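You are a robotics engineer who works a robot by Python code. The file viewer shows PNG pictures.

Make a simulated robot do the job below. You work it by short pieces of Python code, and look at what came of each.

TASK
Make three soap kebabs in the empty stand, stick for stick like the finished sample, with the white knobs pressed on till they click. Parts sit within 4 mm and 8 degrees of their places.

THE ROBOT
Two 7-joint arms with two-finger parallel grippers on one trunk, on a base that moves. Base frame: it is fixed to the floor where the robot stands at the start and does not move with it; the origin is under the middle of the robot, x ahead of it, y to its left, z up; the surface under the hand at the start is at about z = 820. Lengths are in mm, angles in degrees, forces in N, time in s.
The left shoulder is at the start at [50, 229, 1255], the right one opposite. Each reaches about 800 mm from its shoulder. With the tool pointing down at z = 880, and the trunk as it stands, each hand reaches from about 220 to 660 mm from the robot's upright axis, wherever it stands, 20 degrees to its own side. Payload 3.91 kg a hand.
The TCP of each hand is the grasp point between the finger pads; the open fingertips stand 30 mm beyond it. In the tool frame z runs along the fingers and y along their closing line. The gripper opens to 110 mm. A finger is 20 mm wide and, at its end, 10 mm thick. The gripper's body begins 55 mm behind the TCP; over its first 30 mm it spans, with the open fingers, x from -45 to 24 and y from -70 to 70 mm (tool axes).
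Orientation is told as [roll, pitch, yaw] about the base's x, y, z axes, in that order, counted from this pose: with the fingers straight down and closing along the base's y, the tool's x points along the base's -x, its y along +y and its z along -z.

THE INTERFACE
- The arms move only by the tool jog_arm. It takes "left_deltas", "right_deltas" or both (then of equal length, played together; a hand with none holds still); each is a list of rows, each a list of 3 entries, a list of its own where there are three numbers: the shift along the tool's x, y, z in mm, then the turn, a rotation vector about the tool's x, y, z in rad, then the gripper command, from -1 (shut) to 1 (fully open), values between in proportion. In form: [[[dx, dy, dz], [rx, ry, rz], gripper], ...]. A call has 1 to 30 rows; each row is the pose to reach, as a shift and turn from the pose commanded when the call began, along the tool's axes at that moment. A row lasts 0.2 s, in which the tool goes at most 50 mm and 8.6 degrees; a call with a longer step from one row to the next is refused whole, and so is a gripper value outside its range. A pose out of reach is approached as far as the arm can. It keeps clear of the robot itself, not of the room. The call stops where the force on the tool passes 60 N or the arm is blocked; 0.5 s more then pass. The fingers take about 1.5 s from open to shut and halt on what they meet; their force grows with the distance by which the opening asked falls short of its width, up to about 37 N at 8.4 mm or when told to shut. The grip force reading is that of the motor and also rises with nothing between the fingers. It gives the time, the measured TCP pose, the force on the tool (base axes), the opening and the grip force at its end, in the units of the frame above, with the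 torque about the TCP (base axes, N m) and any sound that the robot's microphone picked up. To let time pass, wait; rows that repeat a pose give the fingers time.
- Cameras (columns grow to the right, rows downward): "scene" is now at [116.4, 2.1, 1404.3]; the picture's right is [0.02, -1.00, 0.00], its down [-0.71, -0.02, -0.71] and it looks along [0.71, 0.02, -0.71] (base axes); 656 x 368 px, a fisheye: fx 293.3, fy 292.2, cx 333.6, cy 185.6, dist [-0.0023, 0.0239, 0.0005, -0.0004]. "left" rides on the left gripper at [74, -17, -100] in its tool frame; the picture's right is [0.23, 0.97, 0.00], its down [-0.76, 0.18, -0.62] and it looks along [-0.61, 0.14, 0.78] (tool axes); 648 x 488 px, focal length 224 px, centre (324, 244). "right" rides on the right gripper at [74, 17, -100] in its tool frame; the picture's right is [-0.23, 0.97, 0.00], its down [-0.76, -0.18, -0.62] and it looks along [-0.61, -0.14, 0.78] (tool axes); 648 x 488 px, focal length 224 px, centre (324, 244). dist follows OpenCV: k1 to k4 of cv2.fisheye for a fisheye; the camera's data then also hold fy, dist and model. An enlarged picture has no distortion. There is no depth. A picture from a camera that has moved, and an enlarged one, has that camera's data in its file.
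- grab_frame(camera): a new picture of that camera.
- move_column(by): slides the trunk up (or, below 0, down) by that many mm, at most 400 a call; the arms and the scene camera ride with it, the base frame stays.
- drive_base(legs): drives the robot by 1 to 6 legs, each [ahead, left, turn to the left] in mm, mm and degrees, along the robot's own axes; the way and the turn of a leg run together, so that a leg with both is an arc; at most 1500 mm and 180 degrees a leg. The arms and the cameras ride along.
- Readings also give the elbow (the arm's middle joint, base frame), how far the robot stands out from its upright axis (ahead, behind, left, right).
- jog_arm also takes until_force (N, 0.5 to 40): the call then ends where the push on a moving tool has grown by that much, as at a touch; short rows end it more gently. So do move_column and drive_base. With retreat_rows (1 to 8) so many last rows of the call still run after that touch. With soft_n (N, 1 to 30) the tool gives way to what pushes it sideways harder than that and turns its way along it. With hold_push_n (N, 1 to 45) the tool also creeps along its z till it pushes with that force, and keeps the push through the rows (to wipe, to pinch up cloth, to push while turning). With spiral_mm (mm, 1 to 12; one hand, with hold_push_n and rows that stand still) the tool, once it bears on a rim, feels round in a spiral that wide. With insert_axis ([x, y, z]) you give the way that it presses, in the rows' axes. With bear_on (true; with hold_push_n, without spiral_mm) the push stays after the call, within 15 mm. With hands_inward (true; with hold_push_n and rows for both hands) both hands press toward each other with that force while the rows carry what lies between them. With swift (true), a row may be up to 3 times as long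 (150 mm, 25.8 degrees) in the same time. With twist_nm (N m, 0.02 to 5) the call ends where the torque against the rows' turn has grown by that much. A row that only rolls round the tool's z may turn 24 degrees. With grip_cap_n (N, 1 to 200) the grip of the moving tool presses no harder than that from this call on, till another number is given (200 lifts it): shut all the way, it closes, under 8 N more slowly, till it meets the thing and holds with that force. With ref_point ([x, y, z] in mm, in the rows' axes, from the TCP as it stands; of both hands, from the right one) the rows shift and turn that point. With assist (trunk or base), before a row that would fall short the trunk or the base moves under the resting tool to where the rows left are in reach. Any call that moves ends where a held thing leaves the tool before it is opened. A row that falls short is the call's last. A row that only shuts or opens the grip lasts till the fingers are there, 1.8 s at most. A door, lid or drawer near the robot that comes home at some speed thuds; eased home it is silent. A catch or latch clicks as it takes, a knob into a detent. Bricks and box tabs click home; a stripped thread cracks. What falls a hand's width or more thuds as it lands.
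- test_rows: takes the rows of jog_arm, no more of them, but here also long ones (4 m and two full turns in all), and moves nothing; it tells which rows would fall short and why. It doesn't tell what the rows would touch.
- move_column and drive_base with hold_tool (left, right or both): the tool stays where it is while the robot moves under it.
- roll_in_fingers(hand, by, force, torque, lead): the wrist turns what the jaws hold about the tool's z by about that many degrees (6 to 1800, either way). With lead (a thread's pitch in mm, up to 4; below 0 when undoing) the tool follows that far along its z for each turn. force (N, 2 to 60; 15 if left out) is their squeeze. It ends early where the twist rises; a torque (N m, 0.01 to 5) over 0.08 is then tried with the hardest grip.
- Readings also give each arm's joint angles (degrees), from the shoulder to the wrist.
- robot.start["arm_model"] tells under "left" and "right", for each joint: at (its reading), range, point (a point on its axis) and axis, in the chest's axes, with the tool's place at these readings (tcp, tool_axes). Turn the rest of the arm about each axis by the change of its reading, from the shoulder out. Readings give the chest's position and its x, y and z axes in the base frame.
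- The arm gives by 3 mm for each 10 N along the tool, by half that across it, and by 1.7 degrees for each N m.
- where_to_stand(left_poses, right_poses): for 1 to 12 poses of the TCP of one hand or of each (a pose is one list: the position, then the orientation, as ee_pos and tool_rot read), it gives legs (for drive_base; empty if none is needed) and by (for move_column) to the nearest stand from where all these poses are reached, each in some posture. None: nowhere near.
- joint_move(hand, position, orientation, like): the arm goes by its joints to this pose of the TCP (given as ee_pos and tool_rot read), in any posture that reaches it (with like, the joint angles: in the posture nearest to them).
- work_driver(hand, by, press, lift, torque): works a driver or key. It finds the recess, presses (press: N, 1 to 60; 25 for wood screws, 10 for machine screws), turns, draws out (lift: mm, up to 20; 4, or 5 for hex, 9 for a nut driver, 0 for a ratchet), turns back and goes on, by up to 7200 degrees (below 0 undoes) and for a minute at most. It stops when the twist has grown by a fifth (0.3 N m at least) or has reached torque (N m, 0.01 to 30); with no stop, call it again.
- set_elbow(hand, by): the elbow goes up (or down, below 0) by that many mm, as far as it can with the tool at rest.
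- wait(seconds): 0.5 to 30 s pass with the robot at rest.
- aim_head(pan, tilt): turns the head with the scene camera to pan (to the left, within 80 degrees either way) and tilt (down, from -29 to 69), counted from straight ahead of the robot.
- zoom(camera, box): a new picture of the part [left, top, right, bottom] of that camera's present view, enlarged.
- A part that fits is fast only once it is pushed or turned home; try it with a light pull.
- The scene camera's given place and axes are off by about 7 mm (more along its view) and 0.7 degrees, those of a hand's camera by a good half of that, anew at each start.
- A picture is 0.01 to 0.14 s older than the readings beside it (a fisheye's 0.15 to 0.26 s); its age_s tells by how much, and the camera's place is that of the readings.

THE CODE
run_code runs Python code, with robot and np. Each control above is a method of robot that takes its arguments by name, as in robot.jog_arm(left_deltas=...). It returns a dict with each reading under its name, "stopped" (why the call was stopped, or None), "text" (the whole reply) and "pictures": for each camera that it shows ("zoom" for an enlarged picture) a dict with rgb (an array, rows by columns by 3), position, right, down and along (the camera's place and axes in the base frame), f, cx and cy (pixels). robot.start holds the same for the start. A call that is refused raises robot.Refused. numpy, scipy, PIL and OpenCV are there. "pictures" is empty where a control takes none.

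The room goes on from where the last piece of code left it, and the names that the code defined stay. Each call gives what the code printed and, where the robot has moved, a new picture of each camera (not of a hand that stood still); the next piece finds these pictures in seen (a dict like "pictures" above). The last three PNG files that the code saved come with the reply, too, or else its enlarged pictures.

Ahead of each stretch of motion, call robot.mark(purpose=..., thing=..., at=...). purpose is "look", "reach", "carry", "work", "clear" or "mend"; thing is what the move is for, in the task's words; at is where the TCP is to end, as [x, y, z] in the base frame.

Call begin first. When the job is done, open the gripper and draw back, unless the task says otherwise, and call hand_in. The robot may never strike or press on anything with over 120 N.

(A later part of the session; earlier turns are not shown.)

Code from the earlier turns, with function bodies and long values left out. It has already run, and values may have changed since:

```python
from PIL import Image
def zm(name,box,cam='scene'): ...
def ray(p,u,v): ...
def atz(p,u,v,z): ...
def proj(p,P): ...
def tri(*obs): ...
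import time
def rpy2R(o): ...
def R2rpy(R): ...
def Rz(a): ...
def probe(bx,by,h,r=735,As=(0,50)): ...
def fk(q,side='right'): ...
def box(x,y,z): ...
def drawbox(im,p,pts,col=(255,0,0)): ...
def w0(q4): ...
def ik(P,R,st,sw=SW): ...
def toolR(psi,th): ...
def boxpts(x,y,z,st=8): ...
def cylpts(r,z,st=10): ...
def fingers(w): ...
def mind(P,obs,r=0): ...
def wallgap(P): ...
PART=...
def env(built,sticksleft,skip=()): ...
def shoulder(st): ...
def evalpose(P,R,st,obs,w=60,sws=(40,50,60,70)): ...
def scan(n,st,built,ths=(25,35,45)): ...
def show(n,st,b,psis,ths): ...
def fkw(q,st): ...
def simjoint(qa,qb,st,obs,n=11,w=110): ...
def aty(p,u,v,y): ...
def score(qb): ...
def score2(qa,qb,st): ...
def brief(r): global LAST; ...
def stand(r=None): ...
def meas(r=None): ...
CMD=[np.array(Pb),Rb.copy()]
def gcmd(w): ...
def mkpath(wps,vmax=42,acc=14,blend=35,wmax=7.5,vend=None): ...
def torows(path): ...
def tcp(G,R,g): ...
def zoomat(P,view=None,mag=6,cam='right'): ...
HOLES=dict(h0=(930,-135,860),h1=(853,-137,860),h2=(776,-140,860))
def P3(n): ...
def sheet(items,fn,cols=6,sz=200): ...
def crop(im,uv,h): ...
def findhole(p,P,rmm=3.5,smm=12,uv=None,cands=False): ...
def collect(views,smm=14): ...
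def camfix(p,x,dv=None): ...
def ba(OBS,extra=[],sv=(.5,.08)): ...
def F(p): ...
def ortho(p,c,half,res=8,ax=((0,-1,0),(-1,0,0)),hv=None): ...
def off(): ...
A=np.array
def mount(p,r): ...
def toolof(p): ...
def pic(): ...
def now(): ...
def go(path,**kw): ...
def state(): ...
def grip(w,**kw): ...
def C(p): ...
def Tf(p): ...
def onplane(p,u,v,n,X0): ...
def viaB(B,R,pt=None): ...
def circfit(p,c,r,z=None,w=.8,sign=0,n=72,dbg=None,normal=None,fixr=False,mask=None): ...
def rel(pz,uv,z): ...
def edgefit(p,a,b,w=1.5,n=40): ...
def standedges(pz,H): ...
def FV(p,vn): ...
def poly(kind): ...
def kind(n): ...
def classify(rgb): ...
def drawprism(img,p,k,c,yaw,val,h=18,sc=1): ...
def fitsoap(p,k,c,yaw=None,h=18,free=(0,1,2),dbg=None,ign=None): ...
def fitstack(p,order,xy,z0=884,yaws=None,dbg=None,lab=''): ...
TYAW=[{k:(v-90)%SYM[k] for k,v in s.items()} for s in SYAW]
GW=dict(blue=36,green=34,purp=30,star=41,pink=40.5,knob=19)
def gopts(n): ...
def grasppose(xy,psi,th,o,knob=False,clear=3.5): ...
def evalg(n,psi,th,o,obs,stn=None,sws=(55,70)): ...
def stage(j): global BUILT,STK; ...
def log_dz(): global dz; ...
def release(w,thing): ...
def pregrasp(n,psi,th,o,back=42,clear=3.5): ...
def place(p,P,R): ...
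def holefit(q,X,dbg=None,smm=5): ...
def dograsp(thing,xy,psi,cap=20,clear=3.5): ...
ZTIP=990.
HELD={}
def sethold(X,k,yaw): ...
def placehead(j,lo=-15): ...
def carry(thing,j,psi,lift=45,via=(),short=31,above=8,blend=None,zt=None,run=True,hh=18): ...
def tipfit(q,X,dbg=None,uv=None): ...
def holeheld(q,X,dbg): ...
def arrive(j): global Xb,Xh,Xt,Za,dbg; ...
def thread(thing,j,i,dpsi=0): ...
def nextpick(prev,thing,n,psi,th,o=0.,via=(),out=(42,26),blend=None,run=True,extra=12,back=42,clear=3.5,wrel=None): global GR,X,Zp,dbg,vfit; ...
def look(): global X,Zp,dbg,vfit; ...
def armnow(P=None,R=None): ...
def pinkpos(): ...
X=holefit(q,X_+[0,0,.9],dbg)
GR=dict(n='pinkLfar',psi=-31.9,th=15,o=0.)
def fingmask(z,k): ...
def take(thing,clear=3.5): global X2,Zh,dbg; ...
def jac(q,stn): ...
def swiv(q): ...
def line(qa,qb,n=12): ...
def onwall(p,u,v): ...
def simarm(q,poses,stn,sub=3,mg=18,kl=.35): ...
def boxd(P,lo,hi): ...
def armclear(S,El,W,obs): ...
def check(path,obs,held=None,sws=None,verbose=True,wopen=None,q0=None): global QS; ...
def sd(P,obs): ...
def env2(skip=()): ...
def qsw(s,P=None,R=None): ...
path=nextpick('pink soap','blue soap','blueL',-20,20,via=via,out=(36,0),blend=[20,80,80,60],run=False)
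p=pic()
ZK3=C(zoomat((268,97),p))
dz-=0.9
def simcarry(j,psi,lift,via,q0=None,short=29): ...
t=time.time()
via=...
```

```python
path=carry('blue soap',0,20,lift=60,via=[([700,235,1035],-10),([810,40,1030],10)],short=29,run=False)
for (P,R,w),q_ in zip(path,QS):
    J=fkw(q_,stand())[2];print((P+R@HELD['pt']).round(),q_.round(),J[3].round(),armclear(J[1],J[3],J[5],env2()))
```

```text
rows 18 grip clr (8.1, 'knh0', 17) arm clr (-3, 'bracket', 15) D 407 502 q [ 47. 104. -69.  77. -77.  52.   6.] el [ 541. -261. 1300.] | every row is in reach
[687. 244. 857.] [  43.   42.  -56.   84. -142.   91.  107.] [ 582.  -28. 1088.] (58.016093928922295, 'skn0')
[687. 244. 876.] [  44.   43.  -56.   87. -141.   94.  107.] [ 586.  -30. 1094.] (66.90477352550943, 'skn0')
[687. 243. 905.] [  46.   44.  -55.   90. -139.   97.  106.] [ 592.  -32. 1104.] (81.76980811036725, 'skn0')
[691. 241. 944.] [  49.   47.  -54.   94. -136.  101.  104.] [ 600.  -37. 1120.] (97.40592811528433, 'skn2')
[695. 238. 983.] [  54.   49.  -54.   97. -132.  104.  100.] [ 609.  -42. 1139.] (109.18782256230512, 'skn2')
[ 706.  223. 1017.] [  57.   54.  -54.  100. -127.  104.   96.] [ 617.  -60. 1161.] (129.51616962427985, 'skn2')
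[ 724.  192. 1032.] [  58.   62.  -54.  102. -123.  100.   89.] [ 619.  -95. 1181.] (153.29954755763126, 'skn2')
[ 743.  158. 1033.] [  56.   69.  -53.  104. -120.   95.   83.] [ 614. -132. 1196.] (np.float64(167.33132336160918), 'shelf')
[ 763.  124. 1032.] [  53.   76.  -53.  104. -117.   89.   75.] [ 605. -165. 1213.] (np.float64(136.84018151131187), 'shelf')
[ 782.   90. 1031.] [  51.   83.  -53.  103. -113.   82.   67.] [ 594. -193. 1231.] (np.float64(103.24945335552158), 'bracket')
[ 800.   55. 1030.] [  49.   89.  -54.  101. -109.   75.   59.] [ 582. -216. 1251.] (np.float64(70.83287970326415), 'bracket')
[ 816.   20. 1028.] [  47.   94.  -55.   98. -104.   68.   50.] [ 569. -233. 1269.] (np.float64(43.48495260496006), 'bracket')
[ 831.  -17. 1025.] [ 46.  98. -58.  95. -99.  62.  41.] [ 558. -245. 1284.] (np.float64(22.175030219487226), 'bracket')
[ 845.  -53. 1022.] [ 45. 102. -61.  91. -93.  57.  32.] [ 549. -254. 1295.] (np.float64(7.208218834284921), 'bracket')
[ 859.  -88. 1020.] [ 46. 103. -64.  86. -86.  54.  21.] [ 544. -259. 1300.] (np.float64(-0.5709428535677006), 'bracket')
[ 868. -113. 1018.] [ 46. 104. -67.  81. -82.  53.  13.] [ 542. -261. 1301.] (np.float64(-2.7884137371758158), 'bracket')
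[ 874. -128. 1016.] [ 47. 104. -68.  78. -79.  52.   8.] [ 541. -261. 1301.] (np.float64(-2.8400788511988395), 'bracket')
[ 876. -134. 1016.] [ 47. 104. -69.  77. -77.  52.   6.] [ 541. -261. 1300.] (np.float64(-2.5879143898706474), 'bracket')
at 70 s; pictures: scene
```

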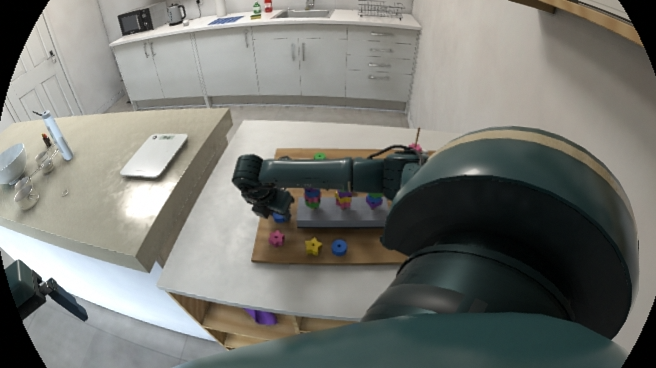

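```python
def holdpose(Xv,ps): R=toolR(ps,HELD['th']);return (A(Xv,float)-R@HELD['pt'],R,0)
path=mkpath([(CMD[0]+[0,0,60],CMD[1],0),holdpose([700,235,1035],-8),holdpose([795,65,1032],18)],acc=11,blend=[30,70])
b,a,t=check(path,env2(),HELD['pts'],wopen=36);assert b[0]>5 and a[0]>20
sv=(CMD[0],CMD[1]);CMD[0],CMD[1]=path[-1][:2]
for s in (40,45,50,55):
    q_,e_=qsw(s,*CMD);R=toolR(25,20);pp=mkpath([holdpose(HOLES['h0']+[-26,-12,150],25)],acc=11);Q=simarm(q_,[(P,R) for P,R,w in pp],stand(),mg=18,kl=.6);print(s,q_.round(),e_.round(),'->',Q[-1].round(),fkw(Q[-1],stand())[2][3].round())
CMD[0],CMD[1]=sv
robot.mark(purpose='carry',thing='blue soap',at=path[-1][0].tolist());r=go(path)
```

```text
rows 13 grip clr (14.9, 'sstand', 1) arm clr (58, 'skn0', 0) D 403 479 q [  48.   89.  -53.  102. -106.   72.   49.] el [ 580. -218. 1253.] | every row is in reach
40 [  13.   50.   17.  102. -140.  107.   27.] [ 551. -143. 1071.] -> [ -10.   60.   46.   75. -126.   92.  -10.] [ 534. -224. 1116.]
45 [  12.   54.   15.  102. -136.  104.   30.] [ 555. -157. 1084.] -> [ -11.   61.   46.   75. -126.   91.   -9.] [ 534. -226. 1119.]
50 [  10.   57.   14.  102. -133.  101.   33.] [ 559. -169. 1099.] -> [ -12.   61.   46.   75. -125.   90.   -9.] [ 534. -228. 1121.]
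55 [   8.   61.   12.  102. -129.   98.   36.] [ 563. -181. 1114.] -> [ -13.   62.   46.   75. -123.   90.   -8.] [ 533. -231. 1124.]
stop: None | t 73.0 pos [788.6, 63.1, 1049.1] rot [-0.1, 20.0, -162.1] F [-0.4, -1.0, -0.1] w 34.9 18.0 q [39.3, 89.7, -44.2, 101.9, -106.3, 71.7, 49.6] el [578.8, -217.1, 1256.3] chest [110.0, 54.5, 1256.6]
  > right joints allow a turn about the tool's z of: [120.0, -220.0]
  > stops so far: 1
  meas-cmd [-0.8   0.06 -0.9 ] [ 0.09  0.03 -0.07]
at 73 s; pictures: scene, right
```

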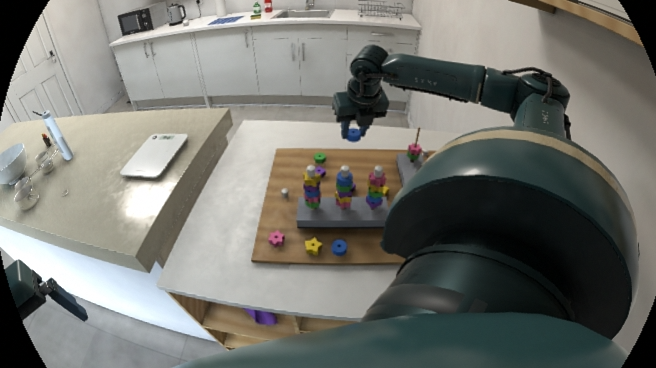

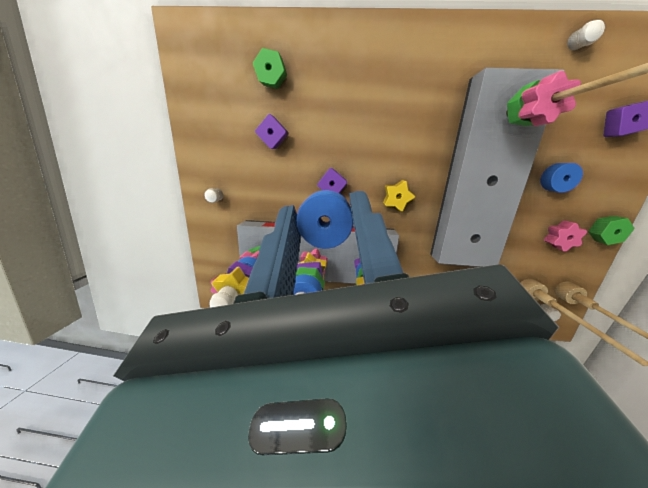

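```python
p=pic();VK=dict(k0=zoomat((545,95),p,5),kF=zoomat((586,35),p),k3=zoomat((212,195),p));VKp=(CMD[0].copy(),CMD[1].copy(),meas())
dbg=[];v=fitstack(F(VK['k0']),['green','pink'],HOLES['h0'][:2],z0=885,dbg=dbg);print(v,TYAW[0])
Image.fromarray(np.vstack([np.hstack([VK['k0']['rgb'],VK['kF']['rgb']]),np.hstack([VK['k3']['rgb'],ZK3['rgb']])])).save('st.png')
robot.mark(purpose='carry',thing='blue soap (elbow down, clear of the wall shelf)',at=CMD[0].tolist())
r=robot.set_elbow(hand='right',by=-145);brief(r);print(meas()[0]-CMD[0])
```

```text
[ 903.83 -123.95  885.     -2.05   -0.69   26.     11.5 ] {'green': 26.5, 'pink': 11, 'purp': 27, 'star': 49}
stop: None | t 75.8 pos [788.6, 63.4, 1049.2] rot [-0.1, 20.0, -162.2] F [0.0, -0.2, 0.9] w 34.9 17.6 q [39.7, 89.8, -43.8, 102.0, -106.1, 72.5, 49.5] el [578.9, -217.8, 1249.0] chest [109.5, 54.4, 1252.9]
  > stops so far: 1
[-0.8   0.36 -0.8 ]
at 76 s; pictures: scene, st.png
```

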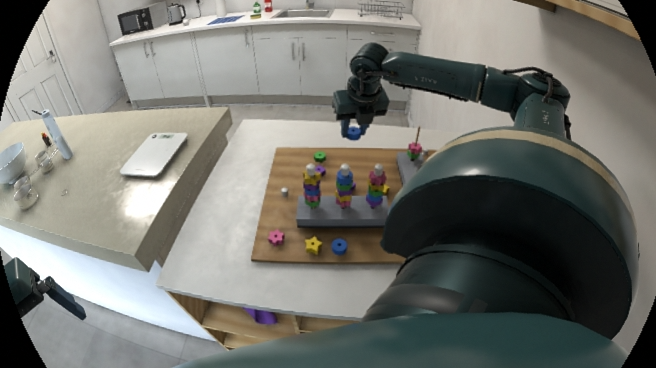

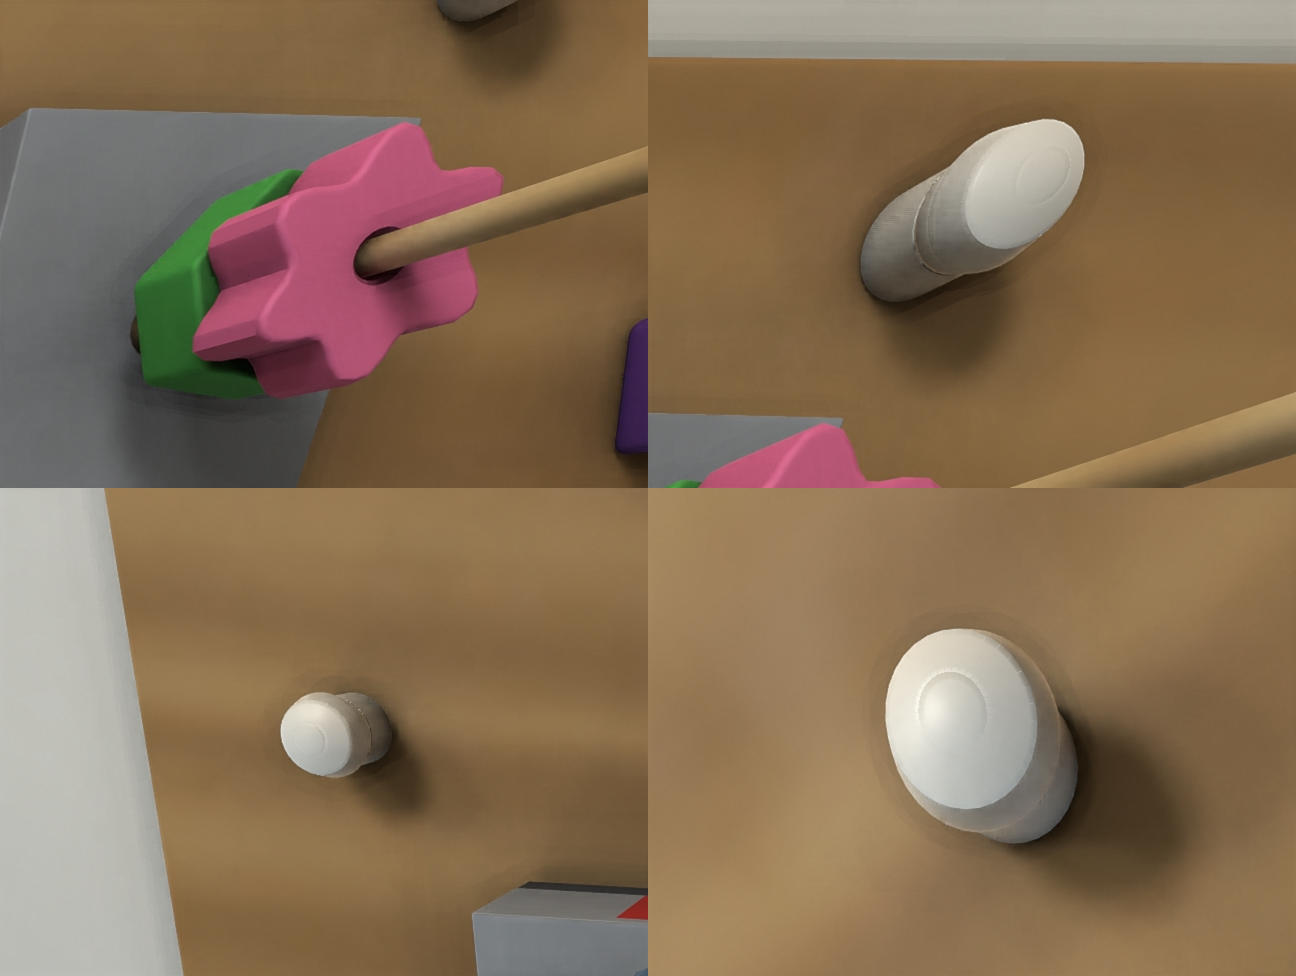

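```python
for Xv in ([870,50,1025],[880,30,1020],[890,10,1018],[885,55,1020]):
    pp=mkpath([holdpose(Xv,20)],acc=11);Q=simarm(LAST['right_joint angles'],[(P,R) for P,R,w in pp],stand(),mg=18,kl=.6);print(Xv,Q[-1].round(),fkw(Q[-1],stand())[2][3].round(),qsw(50,*pp[-1][:2])[0].round(),qsw(50,*pp[-1][:2])[1].round())
# whole round trips for the parts still to come, from a low elbow at the far stick
def trip(q,j,n,psi,th,o,ppsi,via,ph,zs=960):
    H=HOLES[f'h{j}'];R0_=toolR(ph,20);Pp,Rp=pregrasp(n,psi,th,o);Pg,_=grasppose(PART[n],psi,th,o);R1_=toolR(ppsi,th)
    P0=A([H[0],H[1],zs])-20*R0_[:,2];Pe=A([H[0],H[1],1016])-20*R1_[:,2]-Rz(ppsi)@[29,0,0]
    if q is None: q=qsw(55,P0,R0_)[0]
    sv=(CMD[0],CMD[1]);CMD[0],CMD[1]=P0,R0_
    vv=[(A(v[0],float),toolR(v[1],th),0) for v in via]
    pp=mkpath([(P0-Rz(ph)@[40,0,0]+[0,0,20],R0_,0)]+vv+[(Pp,Rp,0),(Pg,Rp,0)],blend=[20]+[60]*len(vv)+[1]);Q1=simarm(q,[(P,R) for P,R,w in pp],stand(),mg=18,kl=.6)
    J=fkw(Q1[-1],stand())[2];c1=armclear(J[1],J[3],J[5],env2())
    CMD[0],CMD[1]=Pg,Rp;pp=mkpath([(Pg+[0,0,55],Rp,0)]+vv[::-1]+[(Pe,R1_,0)],blend=[30]+[60]*len(vv));Q2=simarm(Q1[-1],[(P,R) for P,R,w in pp],stand(),mg=18,kl=.6);CMD[0],CMD[1]=sv
    c2=min(armclear(*fkw(q_,stand())[2][[1,3,5]],env2()) for q_ in Q2)
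    print(n,psi,th,'at pick',Q1[-1].round(),round(c1[0]),c1[1],'| back',Q2[-1].round(),fkw(Q2[-1],stand())[2][3].round(),round(c2[0]),c2[1])
trip(None,0,'purp2',57,18,0,72,[],25);trip(None,0,'purp2',57,18,0,-18,[],25)
trip(None,0,'purp1',50,18,0,72,[],25);trip(None,1,'purp1',50,18,0,12,[],25)
trip(None,0,'starmid',59,18,6.7,49,[],40)
trip(None,0,'knob3',90,20,0,45,[([830,120,1000],60)],49);trip(None,0,'knob3',110,20,0,45,[([830,120,1000],60)],49)
trip(None,1,'greenfar',23,27,0,3,[([880,30,990],20)],12)
trip(None,1,'blueN',70,20,0,30,[([620,-70,980],50)],12);trip(None,2,'starL',65,20,6.7,53,[([610,-60,980],55)],24);trip(None,2,'pinkLn',87,15,0,65,[([600,-40,980],65),([590,150,950],80)],53)
```

```text
[870, 50, 1025] [  43.   81.  -42.   81. -107.   74.   31.] [ 594. -190. 1219.] [  23.   60.    5.   81. -132.   93.   20.] [ 582. -150. 1119.]
[880, 30, 1020] [  42.   83.  -42.   79. -104.   71.   28.] [ 591. -197. 1224.] [  20.   61.    8.   79. -131.   92.   17.] [ 579. -156. 1120.]
[890, 10, 1018] [  41.   84.  -43.   76. -102.   69.   24.] [ 589. -202. 1229.] [  19.   62.   10.   76. -130.   91.   13.] [ 578. -162. 1123.]
[885, 55, 1020] [  46.   77.  -42.   76. -109.   75.   28.] [ 600. -176. 1207.] [  28.   60.    0.   76. -132.   91.   18.] [ 588. -139. 1124.]
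purp2 57 18 at pick [   3.   50.    6.   79. -126.   74.  -18.] 13 skn2 | back [   4.   76.   21.   45. -101.   91.  -68.] [ 575. -213. 1187.] 21 skn2
purp2 57 18 at pick [   3.   50.    6.   79. -126.   74.  -18.] 13 skn2 | back [  -1.   62.   32.   79. -138.   98.   41.] [ 552. -205. 1119.] 22 skn2
purp1 50 18 at pick [  33.   42.  -11.   55. -134.   71.  -14.] 11 skn2 | back [   5.   75.   22.   45. -103.   91.  -68.] [ 575. -211. 1184.] 17 skn2
purp1 50 18 at pick [  33.   43.  -14.   55. -132.   70.  -13.] 13 skn2 | back [ -27.   54.   57.   98. -126.   98.   14.] [ 485. -259. 1097.] 19 skn2
starmid 59 18 at pick [ -12.   49.   24.   81. -122.   75.  -30.] 63 skn2 | back [ -11.   69.   42.   62. -112.   90.  -37.] [ 550. -230. 1151.] 68 skn2
knob3 90 20 at pick [  32.   39.  -19.   66. -124.   76.  -41.] 4 skn1 | back [ -13.   66.   46.   66. -115.   90.  -33.] [ 543. -232. 1139.] 11 skn1
knob3 110 20 at pick [  37.   38.  -22.   56. -119.   80.  -65.] 9 skn1 | back [ -13.   66.   46.   66. -115.   90.  -33.] [ 543. -232. 1140.] 16 skn1
greenfar 23 27 at pick [  44.   39.  -16.   37. -145.   56.    9.] 17 skn1 | back [ -31.   49.   58.  107. -133.   91.   26.] [ 462. -266. 1085.] 24 skn1
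blueN 70 20 at pick [ -27.   37.   14.  122. -137.   77.   -9.] 93 skn2 | back [ -34.   54.   62.   95. -117.   92.   -6.] [ 477. -274. 1109.] 89 wall
starL 65 20 at pick [ -12.   38.   -1.  118. -144.   80.    5.] 92 skn1 | back [ -45.   46.   72.  104. -106.   95.  -29.] [ 426. -299. 1107.] 78 wall
pinkLn 87 15 at pick [  14.   39.  -20.  100. -136.   84.  -12.] 57 skn0 | back [ -47.   52.   71.   98. -104.   98.  -40.] [ 448. -300. 1127.] 62 skn0
at 76 s; pictures: none, as the robot has not moved
```

```python
path=mkpath([holdpose([882,38,1020],20)],acc=12);b,a,t=check(path,env2(),HELD['pts'],wopen=36);assert b[0]>5 and a[0]>20
robot.mark(purpose='carry',thing='blue soap',at=path[-1][0].tolist());r=go(path)
robot.mark(purpose='carry',thing='blue soap (elbow down, clear of the wall shelf)',at=CMD[0].tolist())
r=robot.set_elbow(hand='right',by=-85);brief(r);print(meas()[0]-CMD[0])
path=mkpath([holdpose(A([*HOLES['h0'][:2],1016])-Rz(25)@[30,0,0],25)],acc=12);check(path,env2(),HELD['pts'],wopen=36)
```

```text
rows 6 grip clr (68.0, 'sk1', 0) arm clr (73, 'bracket', 0) D 423 499 q [  43.   81.  -42.   78. -106.   72.   28.] el [ 594. -190. 1218.] | every row is in reach
stop: None | t 77.5 pos [877.3, 34.9, 1039.8] rot [0.0, 20.1, -160.3] F [-0.2, 0.1, -1.1] w 34.9 18.0 q [42.7, 81.2, -41.5, 78.4, -106.0, 72.3, 28.3] el [595.3, -191.8, 1218.8] chest [109.5, 54.4, 1252.9]
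  > right joints allow a turn about the tool's z of: [140.0, -200.0]
  > stops so far: 1
  meas-cmd [ 0.83 -0.94  1.8 ] [ 0.03 -0.09 -0.3 ]
stop: None | t 79.0 pos [877.0, 34.7, 1039.3] rot [-0.1, 20.0, -159.8] F [-0.8, 0.2, -0.4] w 34.9 17.8 q [21.8, 64.2, 1.6, 78.4, -126.7, 88.9, 19.4] el [587.0, -161.9, 1135.7] chest [109.5, 54.5, 1252.5]
  > stops so far: 1
[ 0.53 -1.14  1.3 ]
rows 8 grip clr (7.9, 'knh0', 6) arm clr (135, 'st1', 7) D 494 507 q [ -15.   63.   47.   75. -122.   89.   -8.] el [ 532. -235. 1125.] | every row is in reach
at 79 s; pictures: scene, right
```

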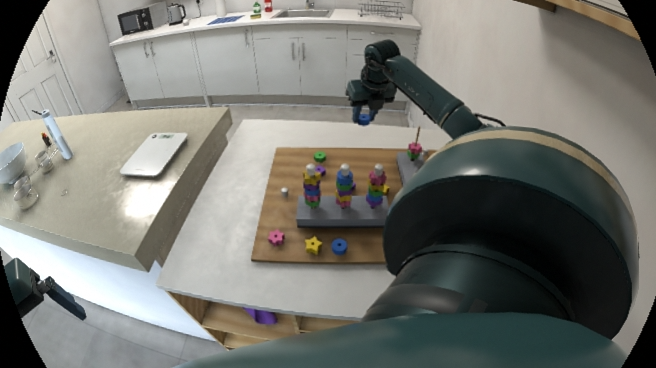

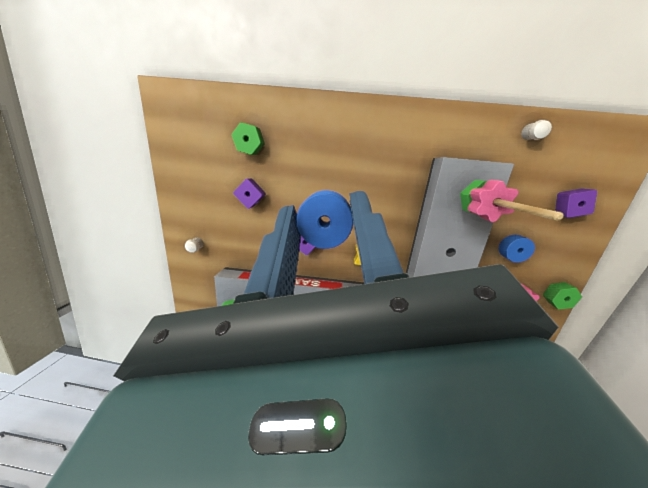

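```python
GR['ppsi']=35
path=mkpath([holdpose(A([*HOLES['h0'][:2],1019])-Rz(35)@[30,0,0],35)],acc=12);b,a,t=check(path,env2(),HELD['pts'],wopen=36);assert b[0]>6
robot.mark(purpose='carry',thing='blue soap',at=path[-1][0].tolist());r=go(path);log_dz();arrive(0)
```

```text
rows 8 grip clr (10.1, 'knh0', 5) arm clr (138, 'st1', 7) D 497 519 q [ -14.   64.   48.   71. -118.   90.  -20.] el [ 537. -235. 1132.] | every row is in reach
stop: None | t 81.0 pos [874.7, -144.7, 1038.7] rot [0.1, 19.8, -144.9] F [-0.2, 0.1, -0.5] w 34.9 17.2 q [-15.4, 64.6, 47.9, 71.6, -117.8, 89.6, -20.1] el [535.2, -240.9, 1136.3] chest [110.3, 55.7, 1254.1]
  > right joints allow a turn about the tool's z of: [210.0, -150.0]
  > stops so far: 1
  meas-cmd [0.73 0.12 1.7 ] [-0.19  0.11  0.07]
now [ 873.94 -144.51 1040.44] now-cmd [-0.03  0.31  3.44] [-0.22 -0.01  0.06]
  hole [ 878.79 -141.29] 4.57 0.01
  bottom-top [-0.12  0.04] 0.03
  slip [0.03 0.02 0.  ]
  tip [ 904.25 -123.74] 1.59 [ 904.26 -123.72] 2.98 0.02 0.02
  tip-hole0 [0.91 0.36]
at 81 s; pictures: scene, right, dbg.png
```

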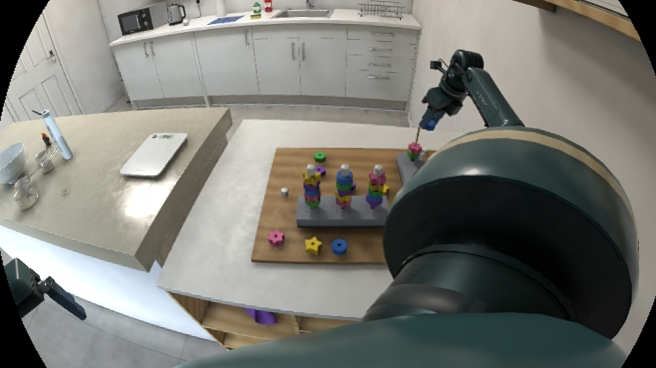

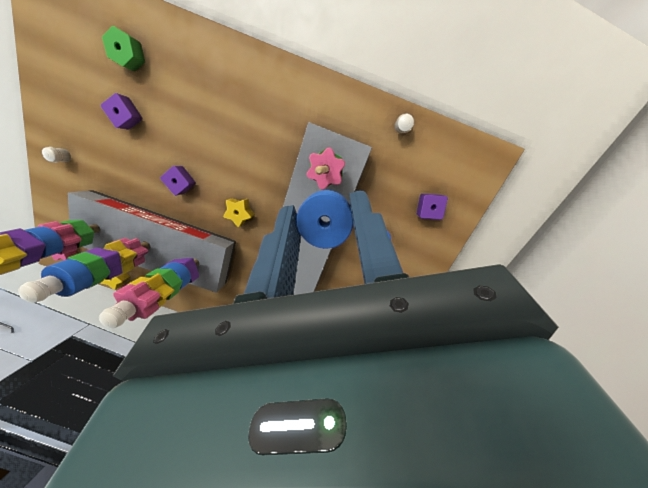

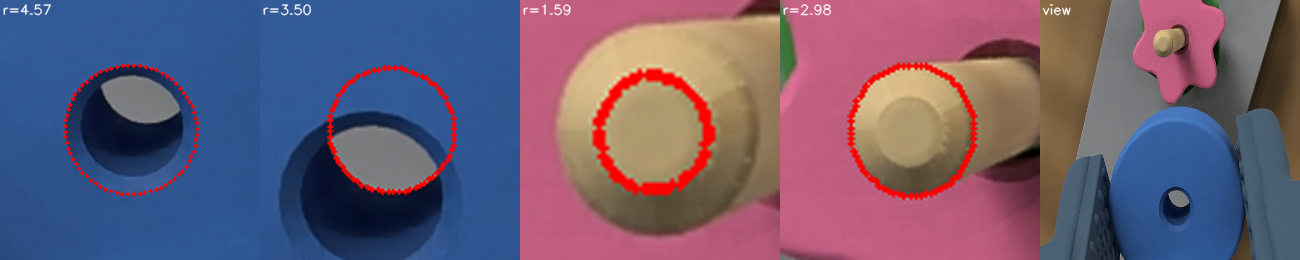

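```python
def holeheld(q,X,dbg):
    c2,r2,e2=circfit(q,X,4.5,w=.35);c2=q['position']+(c2-q['position'])*4.51/r2;c2,r2,e2=circfit(q,c2,4.5,w=.3,dbg=dbg);print('  hole',c2,round(r2,2),round(e2,2))
    c3,r3,e3=circfit(q,c2-[0,0,17.1],3.5,w=.45,fixr=True,dbg=dbg);print('  bottom-top',(c3-c2)[:2],round(e3,2));return c2,c3
ZCOL=885.5;arrive(0)
ok=thread('blue soap',0,2);p,P,R=state();Zh=zoomat((322,225),p,4);sheet([(Zh['rgb'],'')],'dbg.png',1,400)
```

```text
now [ 873.94 -144.51 1040.44] now-cmd [-0.03  0.31  3.44] [-0.22 -0.01  0.06]
  hole [ 879.24 -141.25 1020.76] 4.51 0.01
  bottom-top [-0.13  0.05] 0.05
  slip [0.48 0.06 1.76]
  tip [ 904.25 -123.74] 1.59 [ 904.26 -123.73] 2.98 0.02 0.02
  tip-hole0 [0.92 0.36]
rows 22 grip clr (54.4, 'stand', 21) arm clr (112, 'st1', 21) D 521 551 q [  -5.   64.   28.   59. -116.   75.  -23.] el [ 549. -212. 1124.] | every row is in reach
stop: None | t 86.6 pos [898.6, -127.2, 957.7] rot [0.1, 20.0, -145.0] F [-1.1, 0.4, 4.2] w 34.9 17.7 q [-4.9, 63.9, 28.2, 59.3, -116.1, 75.8, -23.1] el [551.5, -213.0, 1123.4] chest [109.9, 55.8, 1253.7]
  > right joints allow a turn about the tool's z of: [210.0, -150.0]
  > stops so far: 1
  meas-cmd [-0.52  0.17  3.66] [-0.08 -0.05 -0.03]
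  soap top 941.5 seat 939.5
now [ 897.7  -127.21  958.55] now-cmd [-1.42  0.16  4.51] [-0.16  0.01  0.07]
at 87 s; pictures: scene, right, dbg.png
```

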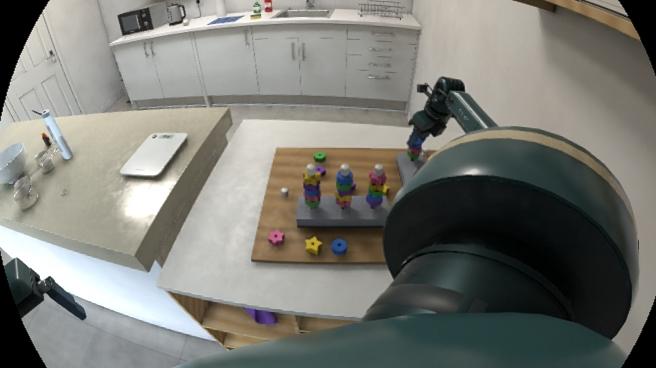

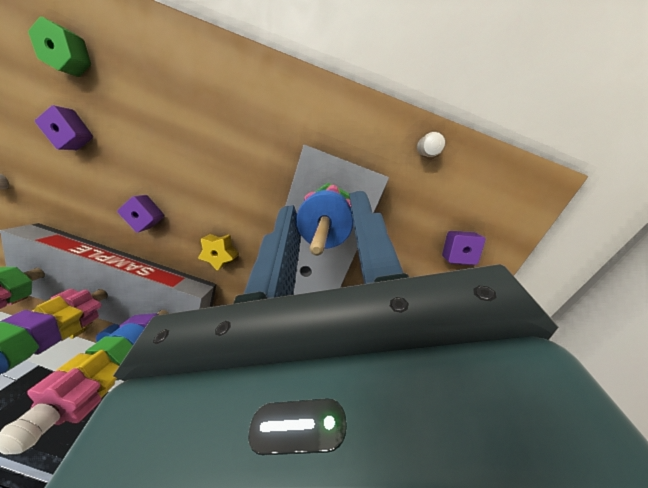

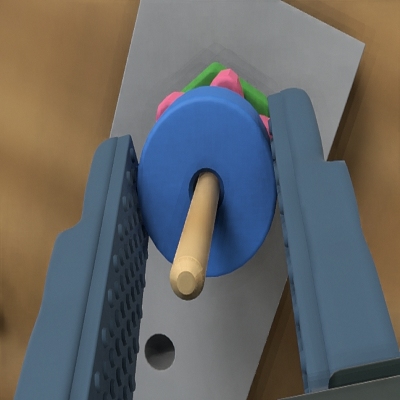

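```python
ZCOL=887.;ZTIP=991.;ZT=850.3;ZB=832.3
def plan(*a,**k):
    path=nextpick(*a,run=False,**k);n,psi,th=a[2:5];o=k.get('o',0);P,R=grasppose(PART[n],psi,th,o)
    q=simarm(QS[-1],[(P,R)],stand(),mg=18,kl=.6,sub=8)[-1];J=fkw(q,stand())[2]
    print('   at grasp',q.round(),J[3].round(),armclear(J[1],J[3],J[5],env2()),evalg(n,psi,th,o,env2((n,))))
for th in (8,12,16): plan('blue soap','purple soap','purp2',57,th,via=[([830,20,960],50,th+2)],out=(38,16))
```

```text
rows 10 grip clr (1.2, 'kh0', 2) arm clr (53, 'skn2', 9) D 498 545 q [  13.   57.   -4.   78. -122.   85.  -12.] el [ 562. -158. 1092.] | every row is in reach
   at grasp [  14.   53.   -7.   73. -125.   80.  -15.] [ 556. -146. 1077.] (19.46434464421531, 'skn2') (514, 10, 'sk1', [15, 27], 'skn2', 40, 6)
rows 10 grip clr (1.0, 'kh0', 2) arm clr (54, 'skn2', 9) D 488 545 q [   7.   57.    1.   82. -121.   82.  -12.] el [ 553. -171. 1089.] | every row is in reach
   at grasp [   9.   53.   -3.   76. -124.   77.  -15.] [ 548. -158. 1073.] (18.09108853284466, 'skn2') (506, 10, 'sk1', [15, 24], 'skn2', 43, 6)
rows 10 grip clr (1.1, 'kh0', 2) arm clr (52, 'skn2', 9) D 479 545 q [   2.   56.    6.   84. -121.   78.  -13.] el [ 543. -182. 1084.] | every row is in reach
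   at grasp [   5.   53.    2.   78. -124.   73.  -16.] [ 538. -168. 1068.] (16.195995656820003, 'skn2') (499, 10, 'sk1', [13, 22], 'skn2', 47, 5)
at 87 s; pictures: scene
```

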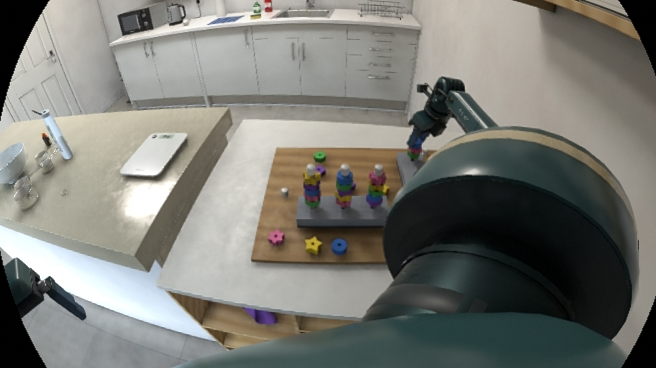

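```python
kw=dict(via=[([830,20,965],50,14)],out=(50,26),blend=[20,70])
plan('blue soap','purple soap','purp2',57,12,**kw)
nextpick('blue soap','purple soap','purp2',57,12,**kw);print(armnow(),armnow(*grasppose(X[:2],57,12,0)))
```

```text
rows 10 grip clr (7.7, 'kh0', 0) arm clr (54, 'skn2', 9) D 488 544 q [   7.   58.   -0.   82. -121.   81.  -12.] el [ 554. -172. 1091.] | every row is in reach
   at grasp [   9.   54.   -3.   76. -123.   76.  -15.] [ 549. -159. 1075.] (18.63058892616968, 'skn2') (506, 10, 'sk1', [15, 24], 'skn2', 43, 6)
rows 10 grip clr (7.7, 'kh0', 0) arm clr (54, 'skn2', 9) D 488 544 q [   7.   58.   -0.   82. -121.   81.  -12.] el [ 554. -172. 1091.] | every row is in reach
stop: None | t 87.2 pos [899.2, -127.1, 953.9] rot [0.1, 20.1, -144.9] F [0.7, -0.1, -1.0] w 47.8 0.1 q [-5.1, 63.7, 28.2, 59.4, -116.2, 75.6, -23.1] el [546.4, -215.6, 1123.1] chest [110.2, 55.7, 1253.6]
  > right joints allow a turn about the tool's z of: [210.0, -150.0]
  > stops so far: 1
  meas-cmd [ 0.08  0.27 -0.14] [-0.02 -0.14  0.07]
stop: None | t 89.6 pos [798.1, 63.9, 909.6] rot [0.1, 12.0, -122.9] F [-0.5, 0.2, -0.3] w 42.4 0.1 q [7.7, 57.7, -0.4, 82.0, -120.6, 81.3, -11.5] el [552.9, -172.4, 1088.2] chest [110.8, 55.4, 1252.4]
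  > right joints allow a turn about the tool's z of: [210.0, -160.0]
  > stops so far: 1
  meas-cmd [-0.75  1.63  0.61] [-0.05 -0.08  0.08]
now [798.25  63.95 910.55] now-cmd [-0.6   1.68  1.55] [-0.14  0.    0.03]
  hole [804.29  68.39] 3.52 [804.28  68.38] 4.51 0.02 0.01
  fit [804.29  68.39  11.99  17.  ] map (np.float64(803.6197577437422), np.float64(69.61031933871168))
(np.float64(62.0), (53.517536300625444, 'skn2')) (np.float64(62.0), (19.334919570837968, 'skn2'))
at 90 s; pictures: scene, right, dbg.png
```

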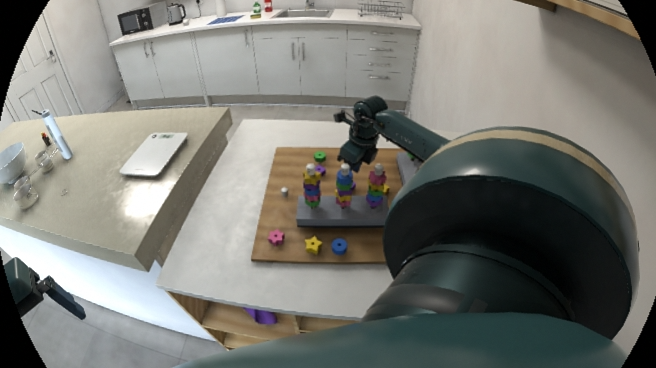

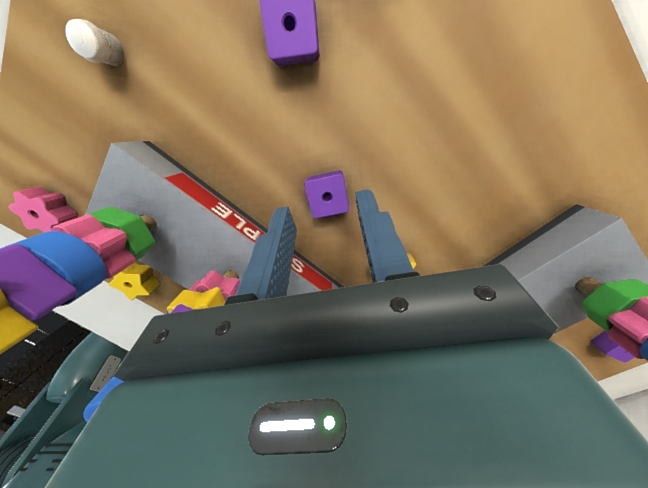

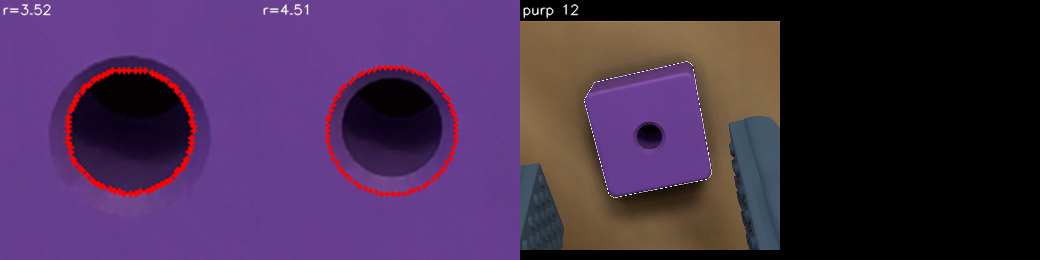

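```python
p=pic();ZK3b=C(zoomat((95,42),p));dzK3b=dz
take('purple soap',clear=4);ps=placehead(0,0);print(ps)
carry('purple soap',0,ps,lift=[6,0,55],via=[([850,-30,985],64),([872,-135,1018],70)],short=27,above=10,run=False)
Image.fromarray(ZK3b['rgb']).save('k.png')
```

```text
rows 5 grip clr (10.1, 'sk1', 0) arm clr (19, 'skn2', 4) D 489 505 q [   9.   54.   -3.   76. -123.   76.  -15.] el [ 550. -160. 1075.] | every row is in reach
stop: None | t 91.9 pos [802.4, 65.2, 866.8] rot [0.0, 12.0, -122.9] F [-0.3, -0.3, 0.4] w 30.6 17.6 q [9.1, 54.5, -3.8, 76.0, -122.7, 76.2, -14.4] el [551.4, -159.8, 1077.4] chest [110.7, 55.4, 1252.4]
  > right joints allow a turn about the tool's z of: [210.0, -160.0]
  > stops so far: 1
  meas-cmd [ 0.49  0.48 -0.32] [ 0.   -0.    0.08]
now [800.61  64.75 868.64] now-cmd [-1.3   0.02  1.52] [-0.05  0.06 -0.03]
  hole [805.16  69.35] 3.49 [805.12  69.32] 4.47 0.02 0.02
  yaw 12.36223640239485 held at [ 2.13  0.2  17.02] width 30.6
71.66120109760516
rows 12 grip clr (7.4, 'knh0', 9) arm clr (26, 'skn2', 0) D 493 578 q [  8.  80.   9.  46. -99.  90. -64.] el [ 581. -210. 1203.] | every row is in reach
at 92 s; pictures: scene, right, dbg.png, k.png
```

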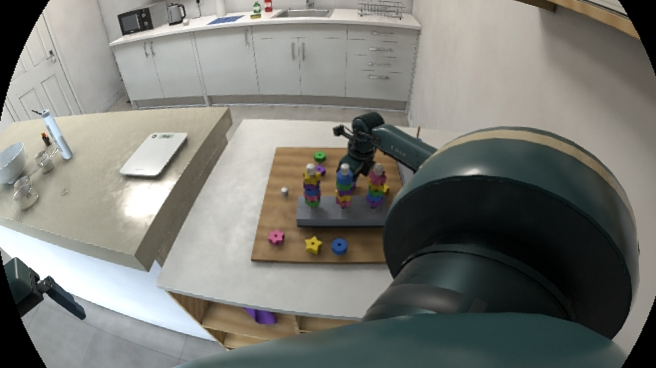

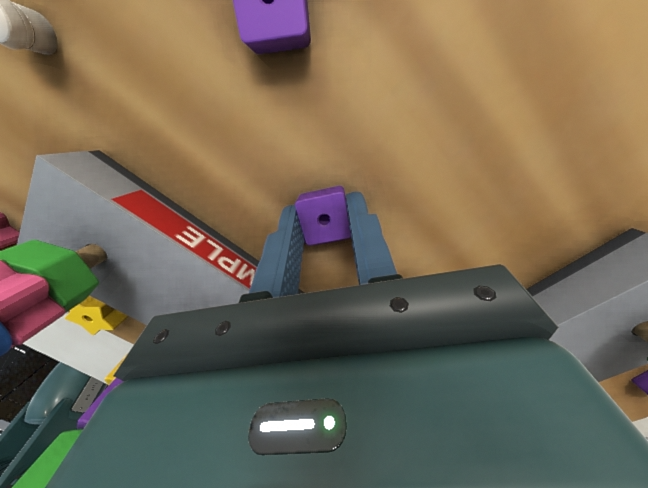

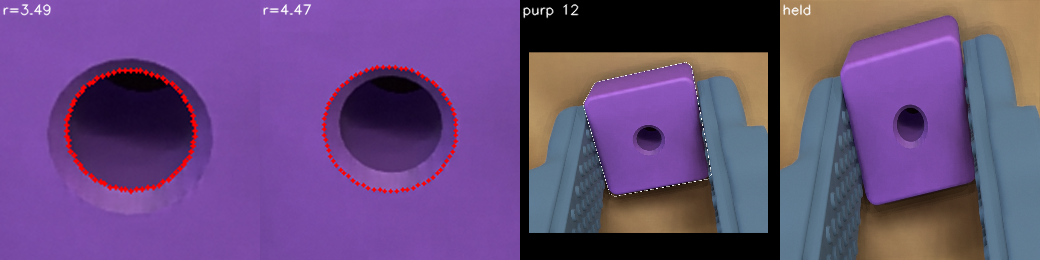

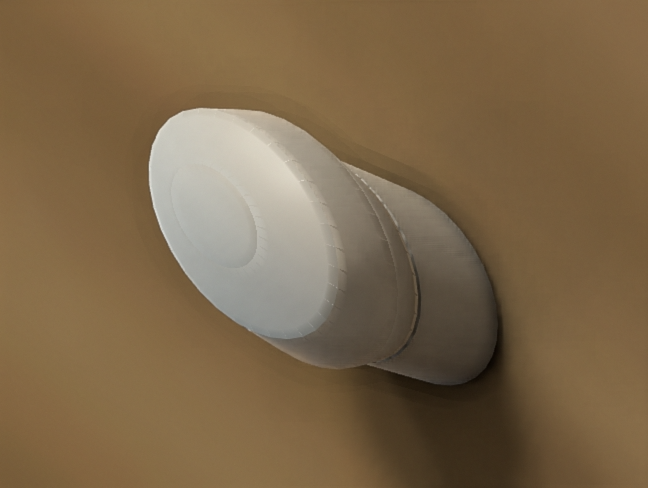

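```python
def carry(thing,j,psi,lift=45,via=(),short=31,above=9,blend=None,zt=None,run=True,hh=18,adir=None):
    R=toolR(psi,HELD['th']);H=HOLES[f'h{j}'];X=A([H[0],H[1],(zt or ZTIP)+hh+above])-Rz(psi if adir is None else adir)@[short,0,0]
    wps=[(CMD[0]+(A(lift,float) if np.ndim(lift) else [0,0,lift]),CMD[1],0)]+[holdpose(Xv,ps) for Xv,ps in via]+[(X-R@HELD['pt'],R,0)]
    path=mkpath(wps,acc=11,blend=blend or [30]+[70]*len(via));PART.pop(GR['n'],None)
    b,a,t=check(path,env2(),HELD['pts'],wopen=GW[HELD['k']]);GR['ppsi']=psi
    if not run: return path
    assert b[0]>4 and a[0]>8 and 'every row is in reach' in t
    robot.mark(purpose='carry',thing=thing,at=path[-1][0].tolist());r=go(path);log_dz();return r
r=carry('purple soap',0,ps,lift=[6,0,55],via=[([838,-40,1000],65)],short=36,above=9,adir=22);arrive(0)
```

```text
rows 11 grip clr (11.7, 'sk1', 0) arm clr (26, 'skn2', 0) D 490 551 q [ -12.   74.   34.   59. -104.   93.  -58.] el [ 562. -229. 1178.] | every row is in reach
stop: None | t 94.5 pos [867.5, -143.4, 1035.9] rot [0.0, 11.9, -108.5] F [-0.4, 0.0, -1.3] w 30.6 17.9 q [-11.8, 74.3, 34.6, 59.3, -104.8, 94.1, -57.3] el [559.7, -228.2, 1176.6] chest [110.7, 55.4, 1252.4]
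  > right joints allow a turn about the tool's z of: [240.0, -110.0]
  > stops so far: 1
  meas-cmd [-0.49 -0.54  1.7 ] [-0.09  0.03 -0.16]
now [ 866.3  -144.33 1039.03] now-cmd [-1.69 -1.47  4.83] [-0.17  0.06 -0.15]
  hole [ 869.73 -137.87 1017.09] 4.51 0.01
  bottom-top [-0.15 -0.09] 0.1
  slip [-0.22 -0.28 -0.91]
  tip [ 905.1 -123. ] 1.58 [ 905.12 -122.92] 2.97 0.02 0.02
  tip-hole0 [1.77 1.1 ]
at 95 s; pictures: scene, right, dbg.png
```

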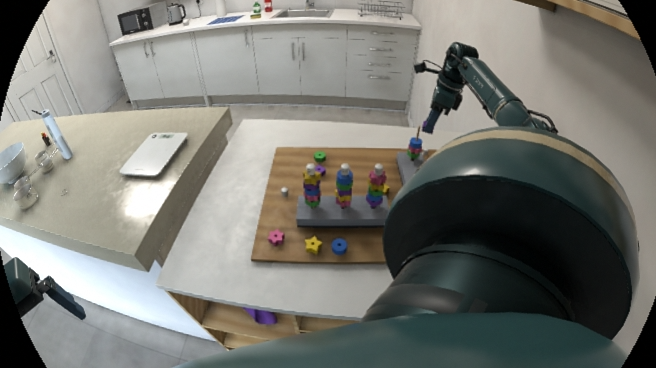

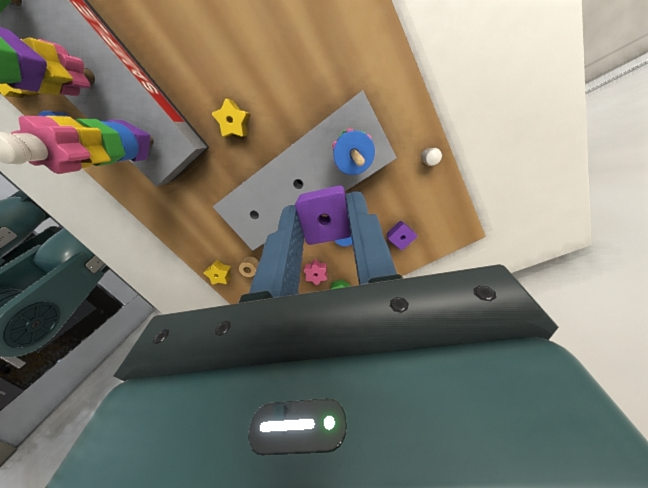

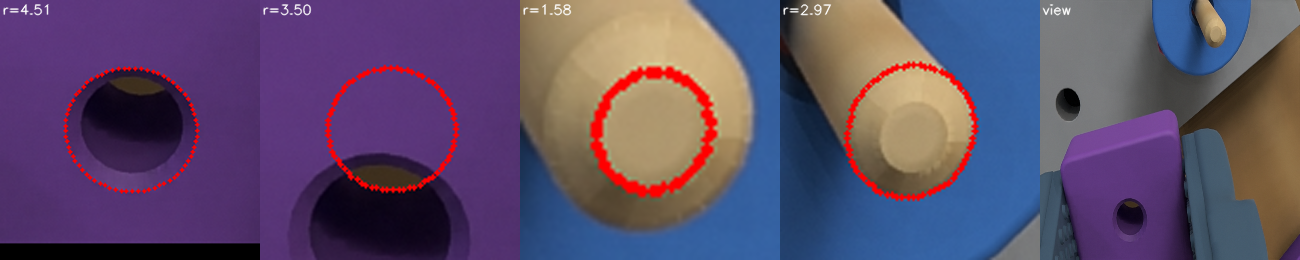

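```python
ok=thread('purple soap',0,3);p,P,R=state();Zh=zoomat((322,225),p,4);sheet([(Zh['rgb'],'')],'dbg.png',1,400)
print(gopts('starmid'))
for psi,o,th in ((58.8,6.7,15),(94.8,-6.7,15),(94.8,-6.7,22)): plan('purple soap','yellow soap','starmid',psi,th,o=o,via=[([835,-120,985],75,th)],out=(48,26),blend=[20,50])
```

```text
rows 19 grip clr (75.0, 'stand', 18) arm clr (112, 'bracket', 2) D 555 588 q [  24.   72.   -5.   39. -105.   85.  -66.] el [ 591. -179. 1172.] | every row is in reach
stop: None | t 99.5 pos [903.8, -128.2, 976.7] rot [0.0, 11.9, -108.5] F [0.0, 0.4, 2.1] w 30.6 18.0 q [25.5, 72.2, -6.4, 38.5, -104.6, 84.6, -66.1] el [590.3, -178.7, 1173.1] chest [110.5, 55.4, 1252.4]
  > right joints allow a turn about the tool's z of: [240.0, -100.0]
  > stops so far: 1
  meas-cmd [ 0.29 -0.3   2.29] [-0.09  0.03 -0.16]
  soap top 959.6 seat 959.0
now [ 902.11 -128.28  976.86] now-cmd [-1.4  -0.38  2.45] [-0.17  0.12 -0.24]
[(np.float64(-49.2), -6.7), (np.float64(-13.2), 6.7), (np.float64(22.8), -6.7), (np.float64(58.8), 6.7), (np.float64(94.8), -6.7)]
rows 9 grip clr (4.7, 'kh0', 3) arm clr (91, 'skn2', 8) D 474 587 q [ -23.   65.   21.   86. -108.   70.  -21.] el [ 526. -245. 1130.] | every row is in reach
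   at grasp [ -17.   62.   12.   80. -109.   66.  -23.] [ 528. -231. 1113.] (64.28310135655879, 'skn2') (492, 11, 'sstand', [60, 63], 'skn2', 45, 6)
rows 9 grip clr (4.1, 'kh0', 3) arm clr (103, 'bracket', 2) D 507 587 q [-18.  68.  16.  75. -96.  75. -65.] el [ 542. -235. 1142.] | every row is in reach
   at grasp [-11.  65.   7.  71. -98.  72. -67.] [ 542. -221. 1121.] (85.261797490293, 'knh0') (521, 9, 'sstand', [82, 85], 'skn2', 38, 6)
rows 9 grip clr (4.0, 'kh0', 3) arm clr (98, 'knh0', 8) D 515 587 q [-19.  64.  22.  73. -93.  76. -71.] el [ 530. -237. 1124.] | every row is in reach
   at grasp [-12.  61.  14.  68. -95.  73. -74.] [ 531. -222. 1106.] (74.60872063317925, 'knh0') (528, 10, 'sstand', [74, 74], 'knh0', 40, 6)
at 100 s; pictures: scene, right, dbg.png
```

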